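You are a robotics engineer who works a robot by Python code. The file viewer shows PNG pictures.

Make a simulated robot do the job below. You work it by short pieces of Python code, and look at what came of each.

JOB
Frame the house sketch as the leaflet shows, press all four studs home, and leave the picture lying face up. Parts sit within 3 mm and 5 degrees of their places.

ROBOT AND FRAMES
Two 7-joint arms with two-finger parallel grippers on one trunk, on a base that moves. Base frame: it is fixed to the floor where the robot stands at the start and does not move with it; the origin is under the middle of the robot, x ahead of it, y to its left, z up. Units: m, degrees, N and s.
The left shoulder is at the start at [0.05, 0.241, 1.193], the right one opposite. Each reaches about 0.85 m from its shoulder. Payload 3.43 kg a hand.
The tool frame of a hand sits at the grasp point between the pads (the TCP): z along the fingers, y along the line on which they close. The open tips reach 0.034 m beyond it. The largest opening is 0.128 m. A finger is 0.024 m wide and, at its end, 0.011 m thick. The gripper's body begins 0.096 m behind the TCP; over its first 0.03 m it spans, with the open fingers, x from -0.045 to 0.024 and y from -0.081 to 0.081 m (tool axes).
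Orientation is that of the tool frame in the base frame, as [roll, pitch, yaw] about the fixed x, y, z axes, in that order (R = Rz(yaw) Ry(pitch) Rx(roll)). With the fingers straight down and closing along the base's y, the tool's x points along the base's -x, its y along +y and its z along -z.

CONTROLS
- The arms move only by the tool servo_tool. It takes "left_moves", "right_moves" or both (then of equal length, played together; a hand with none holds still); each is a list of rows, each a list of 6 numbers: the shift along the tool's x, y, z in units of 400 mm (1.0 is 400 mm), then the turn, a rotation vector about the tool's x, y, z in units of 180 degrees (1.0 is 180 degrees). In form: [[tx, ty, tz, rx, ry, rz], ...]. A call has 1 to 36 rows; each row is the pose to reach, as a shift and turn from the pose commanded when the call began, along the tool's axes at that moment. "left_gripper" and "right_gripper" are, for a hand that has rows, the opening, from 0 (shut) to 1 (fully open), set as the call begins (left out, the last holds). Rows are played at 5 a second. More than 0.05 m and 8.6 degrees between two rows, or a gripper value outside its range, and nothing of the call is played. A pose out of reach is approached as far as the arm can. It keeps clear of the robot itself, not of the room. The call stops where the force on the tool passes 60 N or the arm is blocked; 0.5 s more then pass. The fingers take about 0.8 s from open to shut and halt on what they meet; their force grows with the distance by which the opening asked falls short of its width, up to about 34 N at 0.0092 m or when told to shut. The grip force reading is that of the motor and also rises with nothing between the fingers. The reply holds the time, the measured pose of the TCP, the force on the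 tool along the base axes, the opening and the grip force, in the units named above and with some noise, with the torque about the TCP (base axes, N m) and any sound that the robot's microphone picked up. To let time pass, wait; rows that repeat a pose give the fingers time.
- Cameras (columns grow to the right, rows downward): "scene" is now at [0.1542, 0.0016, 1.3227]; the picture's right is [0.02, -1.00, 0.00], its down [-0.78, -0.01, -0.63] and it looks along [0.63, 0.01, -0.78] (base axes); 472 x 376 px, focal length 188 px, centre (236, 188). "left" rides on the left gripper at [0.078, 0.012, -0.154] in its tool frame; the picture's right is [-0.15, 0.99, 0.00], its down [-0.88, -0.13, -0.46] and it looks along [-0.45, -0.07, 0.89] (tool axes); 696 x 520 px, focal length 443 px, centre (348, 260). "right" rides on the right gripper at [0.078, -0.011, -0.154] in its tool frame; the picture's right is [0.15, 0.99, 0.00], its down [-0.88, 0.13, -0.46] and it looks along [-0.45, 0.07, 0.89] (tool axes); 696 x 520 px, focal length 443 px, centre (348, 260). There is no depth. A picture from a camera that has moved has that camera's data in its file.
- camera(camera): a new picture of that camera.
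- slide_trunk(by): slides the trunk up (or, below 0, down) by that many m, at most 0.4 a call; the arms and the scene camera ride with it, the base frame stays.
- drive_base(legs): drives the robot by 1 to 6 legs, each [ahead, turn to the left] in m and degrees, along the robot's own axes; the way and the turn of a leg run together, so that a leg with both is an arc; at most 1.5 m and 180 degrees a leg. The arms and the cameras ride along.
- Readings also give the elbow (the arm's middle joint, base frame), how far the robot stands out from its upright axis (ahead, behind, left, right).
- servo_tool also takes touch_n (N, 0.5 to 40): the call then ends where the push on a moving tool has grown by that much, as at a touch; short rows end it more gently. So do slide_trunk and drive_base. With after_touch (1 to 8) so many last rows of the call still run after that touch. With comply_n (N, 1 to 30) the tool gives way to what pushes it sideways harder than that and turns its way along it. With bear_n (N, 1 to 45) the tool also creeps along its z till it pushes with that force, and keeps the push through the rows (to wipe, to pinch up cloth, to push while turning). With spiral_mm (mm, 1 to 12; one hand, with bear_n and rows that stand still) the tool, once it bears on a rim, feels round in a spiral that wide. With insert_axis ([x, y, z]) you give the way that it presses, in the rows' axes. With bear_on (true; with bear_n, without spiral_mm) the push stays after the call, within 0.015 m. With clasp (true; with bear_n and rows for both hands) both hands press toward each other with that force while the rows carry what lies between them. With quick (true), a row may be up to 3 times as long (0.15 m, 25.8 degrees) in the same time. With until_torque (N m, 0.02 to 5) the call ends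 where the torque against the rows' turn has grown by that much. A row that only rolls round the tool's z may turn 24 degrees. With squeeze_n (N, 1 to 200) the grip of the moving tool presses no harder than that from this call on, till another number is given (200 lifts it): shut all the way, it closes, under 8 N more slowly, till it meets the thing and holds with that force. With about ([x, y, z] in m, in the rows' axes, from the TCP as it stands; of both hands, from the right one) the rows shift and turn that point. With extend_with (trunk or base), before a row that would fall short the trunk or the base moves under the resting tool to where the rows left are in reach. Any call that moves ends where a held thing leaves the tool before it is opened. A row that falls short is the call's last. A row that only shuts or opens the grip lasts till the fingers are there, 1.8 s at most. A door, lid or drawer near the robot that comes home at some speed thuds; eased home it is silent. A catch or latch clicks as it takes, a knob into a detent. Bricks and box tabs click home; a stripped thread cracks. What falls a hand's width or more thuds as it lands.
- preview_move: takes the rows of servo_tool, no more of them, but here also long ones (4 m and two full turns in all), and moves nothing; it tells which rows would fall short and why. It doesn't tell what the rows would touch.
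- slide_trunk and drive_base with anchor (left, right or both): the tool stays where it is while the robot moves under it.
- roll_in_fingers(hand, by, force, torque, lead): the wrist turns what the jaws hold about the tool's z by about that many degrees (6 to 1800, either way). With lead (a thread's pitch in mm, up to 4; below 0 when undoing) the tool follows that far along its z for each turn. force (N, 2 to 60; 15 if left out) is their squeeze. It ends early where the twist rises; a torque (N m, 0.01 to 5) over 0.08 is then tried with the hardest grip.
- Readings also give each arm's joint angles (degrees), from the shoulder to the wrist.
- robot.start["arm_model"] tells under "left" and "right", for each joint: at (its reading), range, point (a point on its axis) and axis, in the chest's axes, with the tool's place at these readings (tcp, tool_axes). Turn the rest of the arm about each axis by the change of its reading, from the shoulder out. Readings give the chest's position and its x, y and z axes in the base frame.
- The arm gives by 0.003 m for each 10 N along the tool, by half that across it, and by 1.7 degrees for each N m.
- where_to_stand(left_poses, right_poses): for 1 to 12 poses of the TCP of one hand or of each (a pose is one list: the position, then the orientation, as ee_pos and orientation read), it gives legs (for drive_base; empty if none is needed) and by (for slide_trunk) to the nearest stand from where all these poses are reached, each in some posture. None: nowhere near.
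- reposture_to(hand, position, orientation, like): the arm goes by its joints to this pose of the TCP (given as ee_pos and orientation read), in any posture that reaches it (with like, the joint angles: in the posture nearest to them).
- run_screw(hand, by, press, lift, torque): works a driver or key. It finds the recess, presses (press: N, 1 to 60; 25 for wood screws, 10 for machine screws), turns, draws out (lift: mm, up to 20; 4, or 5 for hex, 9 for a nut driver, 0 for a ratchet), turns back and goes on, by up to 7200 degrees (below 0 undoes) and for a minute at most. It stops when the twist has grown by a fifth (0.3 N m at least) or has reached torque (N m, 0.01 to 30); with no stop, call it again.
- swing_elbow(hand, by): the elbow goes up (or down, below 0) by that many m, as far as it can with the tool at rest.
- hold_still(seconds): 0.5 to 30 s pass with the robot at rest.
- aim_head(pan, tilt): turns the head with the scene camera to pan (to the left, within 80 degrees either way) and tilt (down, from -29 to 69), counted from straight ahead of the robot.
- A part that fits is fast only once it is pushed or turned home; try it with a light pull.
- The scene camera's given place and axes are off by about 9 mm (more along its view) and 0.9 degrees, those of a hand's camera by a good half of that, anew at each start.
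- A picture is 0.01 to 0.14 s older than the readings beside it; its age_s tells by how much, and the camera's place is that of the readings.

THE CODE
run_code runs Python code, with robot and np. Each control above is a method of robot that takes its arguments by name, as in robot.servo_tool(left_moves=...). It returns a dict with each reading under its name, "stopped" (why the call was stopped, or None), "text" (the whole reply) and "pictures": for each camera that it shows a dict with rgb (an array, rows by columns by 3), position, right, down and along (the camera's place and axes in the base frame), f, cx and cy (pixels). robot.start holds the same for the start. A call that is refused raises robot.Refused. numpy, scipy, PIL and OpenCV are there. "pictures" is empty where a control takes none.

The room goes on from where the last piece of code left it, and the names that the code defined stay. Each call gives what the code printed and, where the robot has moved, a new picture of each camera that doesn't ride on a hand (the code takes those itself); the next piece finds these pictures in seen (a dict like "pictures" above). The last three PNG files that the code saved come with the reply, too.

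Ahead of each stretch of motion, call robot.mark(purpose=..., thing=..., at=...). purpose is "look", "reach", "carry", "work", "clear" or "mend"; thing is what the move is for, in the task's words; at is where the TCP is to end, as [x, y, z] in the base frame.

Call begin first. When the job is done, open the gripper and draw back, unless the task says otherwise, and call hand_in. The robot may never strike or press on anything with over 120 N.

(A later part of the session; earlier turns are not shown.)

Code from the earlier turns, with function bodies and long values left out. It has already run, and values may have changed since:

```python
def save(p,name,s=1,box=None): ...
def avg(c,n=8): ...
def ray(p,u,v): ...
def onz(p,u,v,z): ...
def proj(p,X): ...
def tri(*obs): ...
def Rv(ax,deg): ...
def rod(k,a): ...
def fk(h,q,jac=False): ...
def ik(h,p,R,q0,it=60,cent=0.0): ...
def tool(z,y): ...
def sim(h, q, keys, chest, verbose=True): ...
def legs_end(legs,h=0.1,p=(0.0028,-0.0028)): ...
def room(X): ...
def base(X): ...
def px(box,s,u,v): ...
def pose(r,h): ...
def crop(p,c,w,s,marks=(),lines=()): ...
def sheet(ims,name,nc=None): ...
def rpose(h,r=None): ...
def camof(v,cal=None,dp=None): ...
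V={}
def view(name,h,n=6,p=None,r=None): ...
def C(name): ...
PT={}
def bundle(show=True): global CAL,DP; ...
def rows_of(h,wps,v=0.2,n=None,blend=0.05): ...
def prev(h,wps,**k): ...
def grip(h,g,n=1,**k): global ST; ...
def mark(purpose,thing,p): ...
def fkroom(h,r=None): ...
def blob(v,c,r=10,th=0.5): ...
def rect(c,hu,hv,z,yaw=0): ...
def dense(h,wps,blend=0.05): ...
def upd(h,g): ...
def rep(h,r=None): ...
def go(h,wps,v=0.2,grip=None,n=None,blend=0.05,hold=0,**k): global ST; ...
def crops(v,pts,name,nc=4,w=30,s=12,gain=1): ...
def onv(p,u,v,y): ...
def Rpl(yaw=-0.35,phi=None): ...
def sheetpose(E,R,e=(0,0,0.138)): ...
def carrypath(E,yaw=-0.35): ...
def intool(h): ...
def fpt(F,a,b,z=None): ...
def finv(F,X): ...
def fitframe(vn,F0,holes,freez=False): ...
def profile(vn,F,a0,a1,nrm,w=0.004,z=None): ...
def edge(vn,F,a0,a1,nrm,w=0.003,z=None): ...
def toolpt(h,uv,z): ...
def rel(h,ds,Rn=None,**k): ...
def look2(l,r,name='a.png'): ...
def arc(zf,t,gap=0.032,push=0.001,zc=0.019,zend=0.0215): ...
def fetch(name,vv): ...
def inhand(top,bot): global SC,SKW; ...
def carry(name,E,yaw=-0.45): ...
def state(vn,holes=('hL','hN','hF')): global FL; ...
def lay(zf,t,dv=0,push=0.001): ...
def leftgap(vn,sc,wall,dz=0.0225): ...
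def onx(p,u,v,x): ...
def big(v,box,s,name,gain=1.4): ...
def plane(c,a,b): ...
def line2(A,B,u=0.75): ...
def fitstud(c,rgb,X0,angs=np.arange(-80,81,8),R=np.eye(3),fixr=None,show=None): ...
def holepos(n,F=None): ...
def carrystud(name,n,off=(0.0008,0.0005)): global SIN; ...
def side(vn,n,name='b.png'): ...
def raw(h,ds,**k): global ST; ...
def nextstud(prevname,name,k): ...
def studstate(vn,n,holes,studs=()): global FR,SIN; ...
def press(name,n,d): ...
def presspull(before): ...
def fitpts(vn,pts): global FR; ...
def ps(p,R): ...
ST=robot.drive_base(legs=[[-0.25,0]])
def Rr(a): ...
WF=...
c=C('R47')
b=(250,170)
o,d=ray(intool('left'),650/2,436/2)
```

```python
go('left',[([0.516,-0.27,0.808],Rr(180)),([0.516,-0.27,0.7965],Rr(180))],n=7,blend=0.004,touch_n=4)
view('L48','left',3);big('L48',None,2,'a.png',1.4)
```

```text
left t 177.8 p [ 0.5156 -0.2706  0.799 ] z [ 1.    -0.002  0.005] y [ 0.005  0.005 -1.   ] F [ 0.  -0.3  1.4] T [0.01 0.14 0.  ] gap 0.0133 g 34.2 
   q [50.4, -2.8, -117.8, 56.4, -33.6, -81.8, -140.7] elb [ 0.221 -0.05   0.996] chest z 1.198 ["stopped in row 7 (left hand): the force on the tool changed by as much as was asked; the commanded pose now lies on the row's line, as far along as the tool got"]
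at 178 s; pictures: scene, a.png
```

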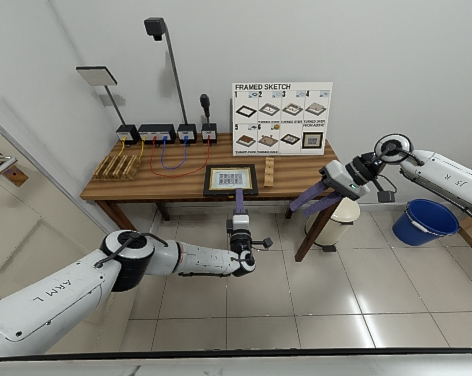

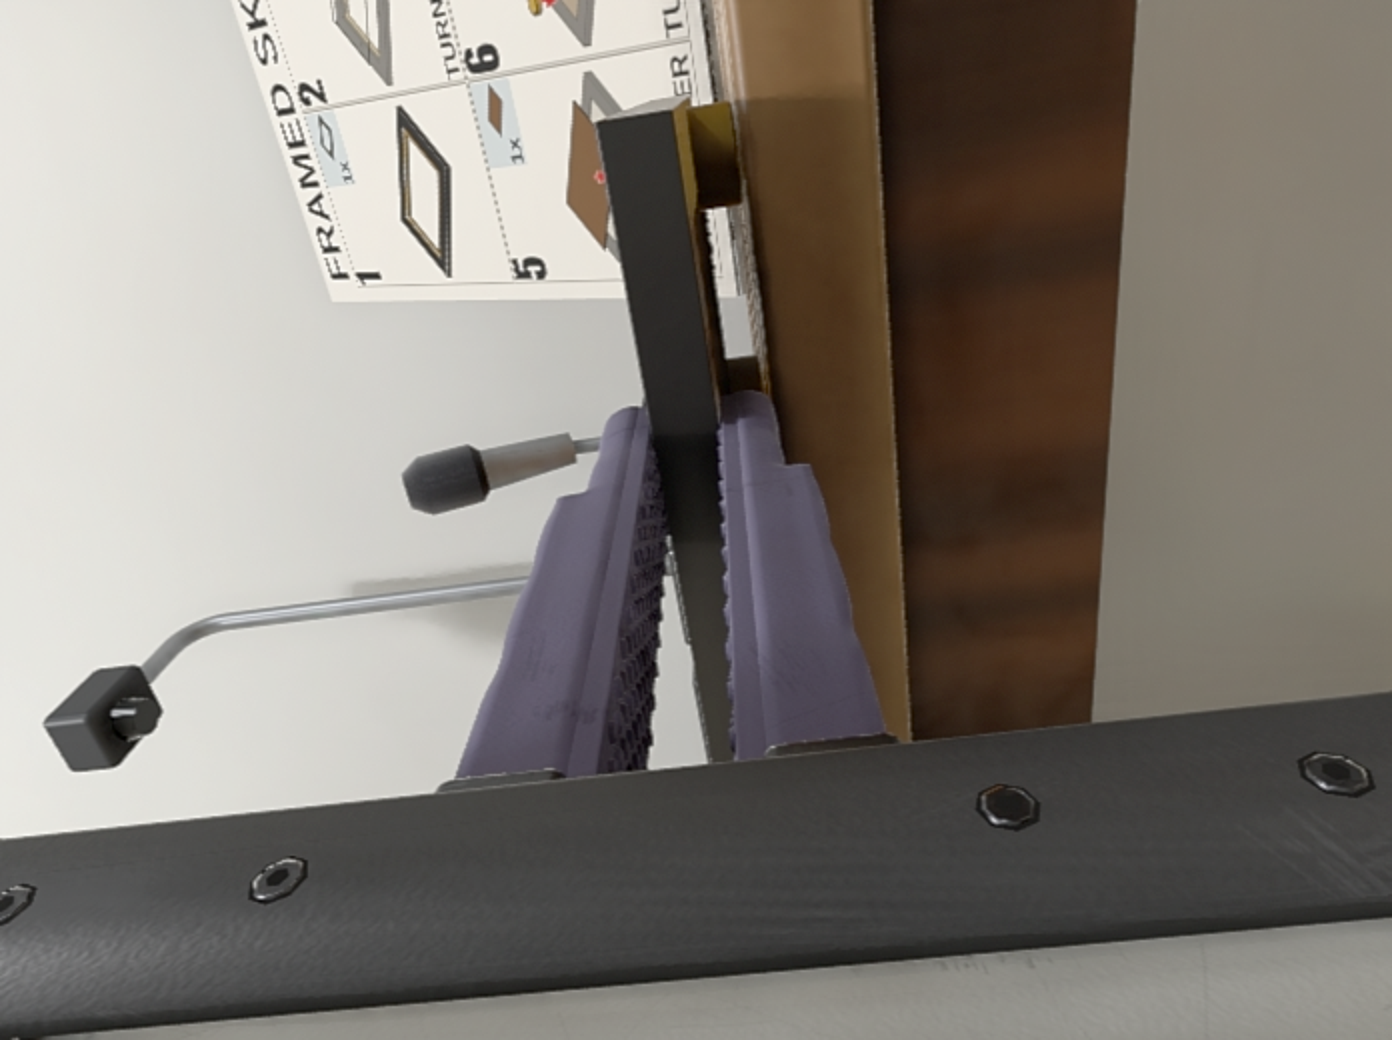

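```python
mark('clear','framed picture',[0.484,-0.27,0.799])
grip('left',0.032)
mark('reach','framed picture, middle of its near edge',[0.488,-0.2395,0.819])
go('left',[([0.482,-0.27,0.799],Rr(180)),([0.488,-0.2395,0.819],Rr(180))],v=0.07,blend=0.012)
view('L49','left',3);big('L49',None,2,'a.png',1.4)
```

```text
left t 178.5 p [ 0.5155 -0.2707  0.7989] z [ 1.    -0.002  0.003] y [ 0.003  0.003 -1.   ] F [-0.8  0.1  0.1] T [ 0.02  0.02 -0.02] gap 0.0317 g 0.1 
   q [50.5, -2.7, -117.7, 56.6, -33.5, -81.7, -140.7] elb [ 0.221 -0.05   0.996] chest z 1.1979 []
left t 180.6 p [ 0.4884 -0.2401  0.8176] z [ 1.    -0.004 -0.009] y [-0.009 -0.005 -1.   ] F [ 0.5 -0.2  0.2] T [ 0.01 -0.    0.02] gap 0.0317 g 0.1 
   q [53.1, 6.3, -117.9, 74.0, -34.4, -88.6, -144.1] elb [ 0.231 -0.     1.002] chest z 1.1979 []
at 181 s; pictures: scene, a.png
```

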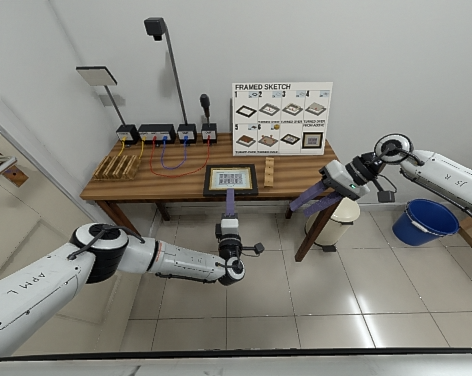

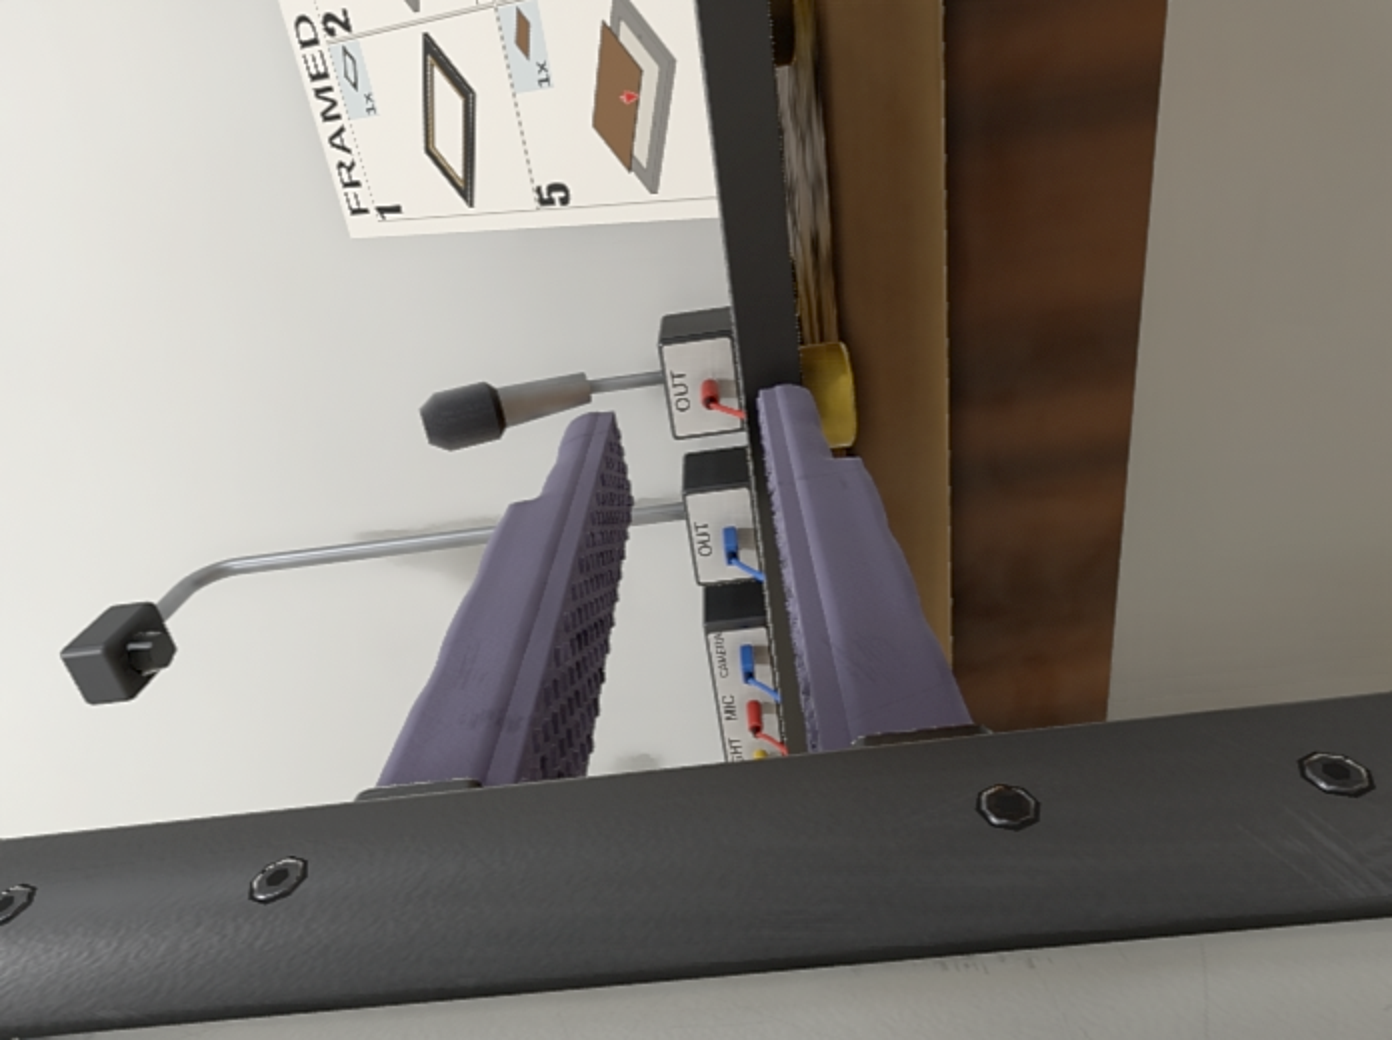

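```python
mark('work','framed picture, pushed fully onto the table',[0.536,-0.2395,0.820])
go('left',[([0.536,-0.2395,0.820],Rr(180))],n=10,touch_n=8)
if not ST['stopped']:
    mark('clear','framed picture',[0.46,-0.22,0.93])
    go('left',[([0.49,-0.2395,0.825],Rr(180))],v=0.12)
    go('left',[([0.46,-0.21,0.93],Rv([0,1,0],25)@Rr(180))],grip=0.128,v=0.16)
view('L50','left',5);big('L50',None,2,'a.png',1.1)
S9=avg('scene',10);save(S9,'b.png',5,(70,70,345,215))
```

```text
left t 183.2 p [ 0.5362 -0.2387  0.8193] z [ 1.    -0.004 -0.009] y [-0.009 -0.005 -1.   ] F [-0.6  0.5 -0.2] T [-0.02 -0.03 -0.01] gap 0.0319 g 0.8 
   q [54.6, 4.2, -116.1, 64.8, -33.1, -80.6, -141.8] elb [ 0.236 -0.017  1.008] chest z 1.1979 []
left t 184.4 p [ 0.4915 -0.2399  0.8234] z [1.    0.005 0.002] y [ 0.002  0.002 -1.   ] F [ 0.6  0.5 -0.1] T [-0.03 -0.01  0.  ] gap 0.0314 g 0.1 
   q [53.2, 6.4, -117.0, 74.3, -34.7, -88.9, -145.5] elb [0.23  0.    1.002] chest z 1.1979 []
left t 186.3 p [ 0.4584 -0.2102  0.9278] z [ 0.906 -0.001 -0.423] y [-0.423 -0.002 -0.906] F [-0.4 -0.2  0. ] T [ 0.01 -0.   -0.02] gap 0.1281 g 0.1 
   q [77.3, 20.6, -111.0, 114.5, 4.4, -91.3, -159.9] elb [0.279 0.071 1.126] chest z 1.1968 []
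at 186 s; pictures: scene, a.png, b.png
```

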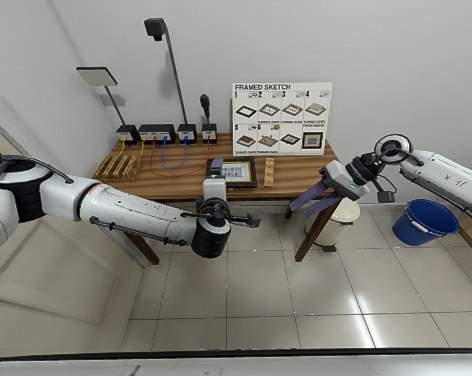

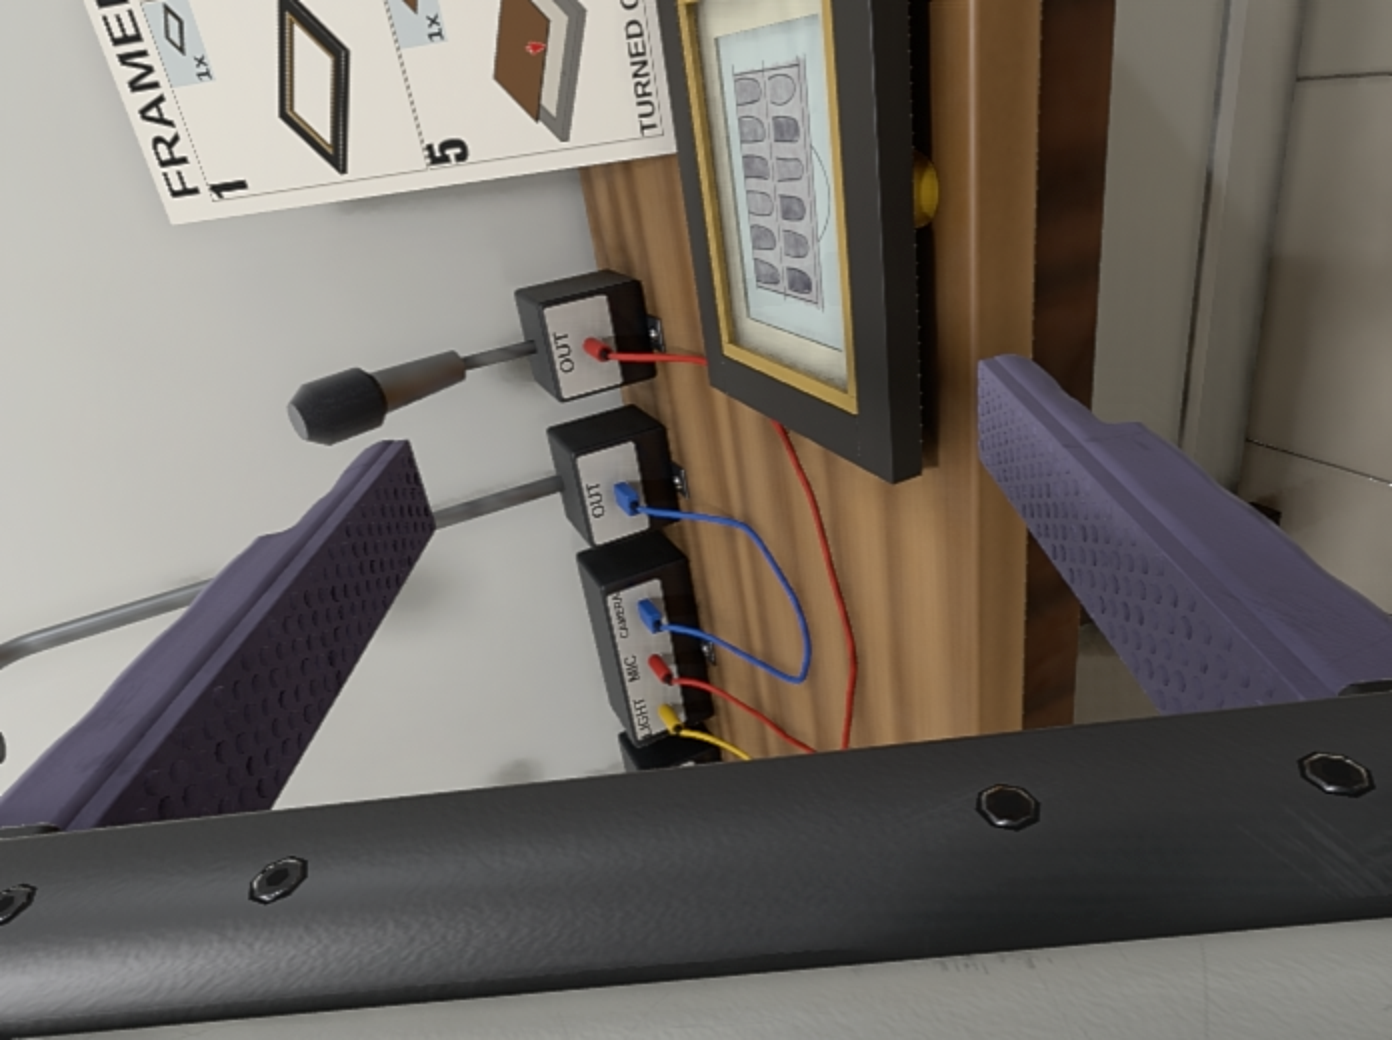

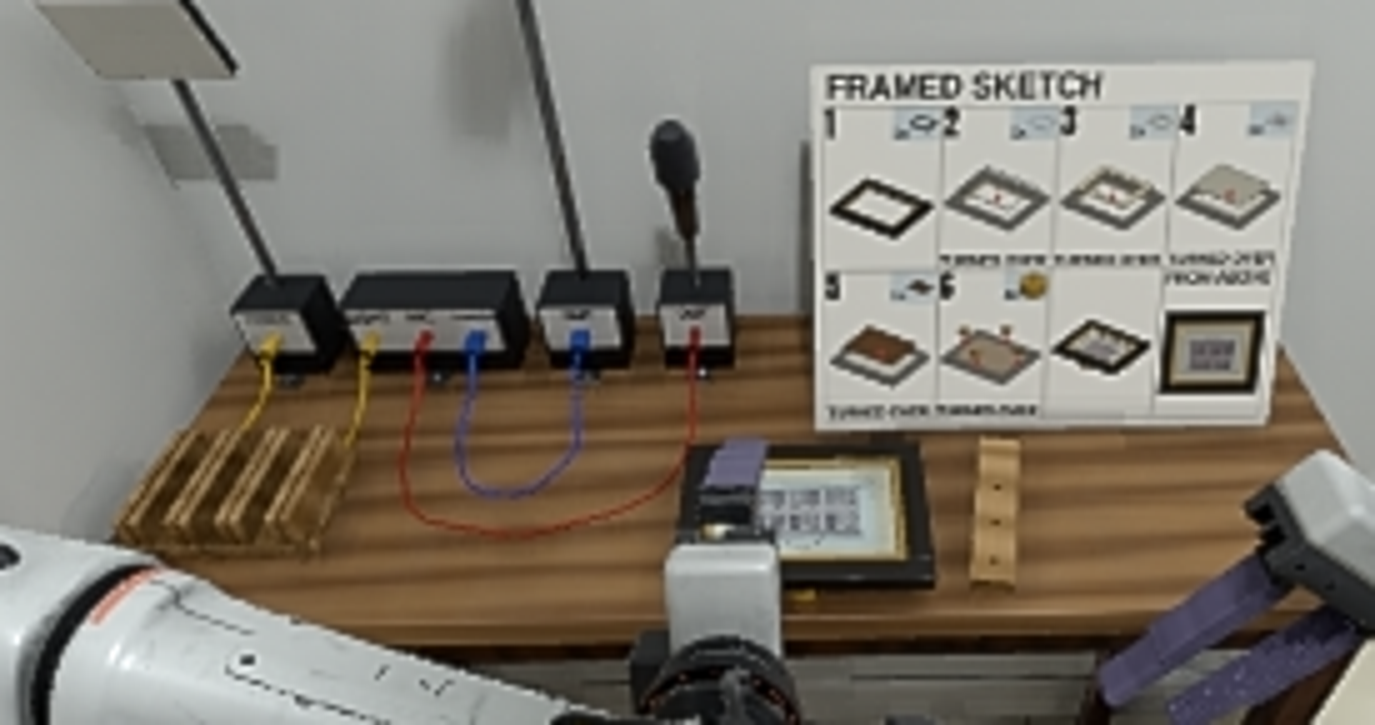

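Request:
hand_in()

```text
Handed in.
```

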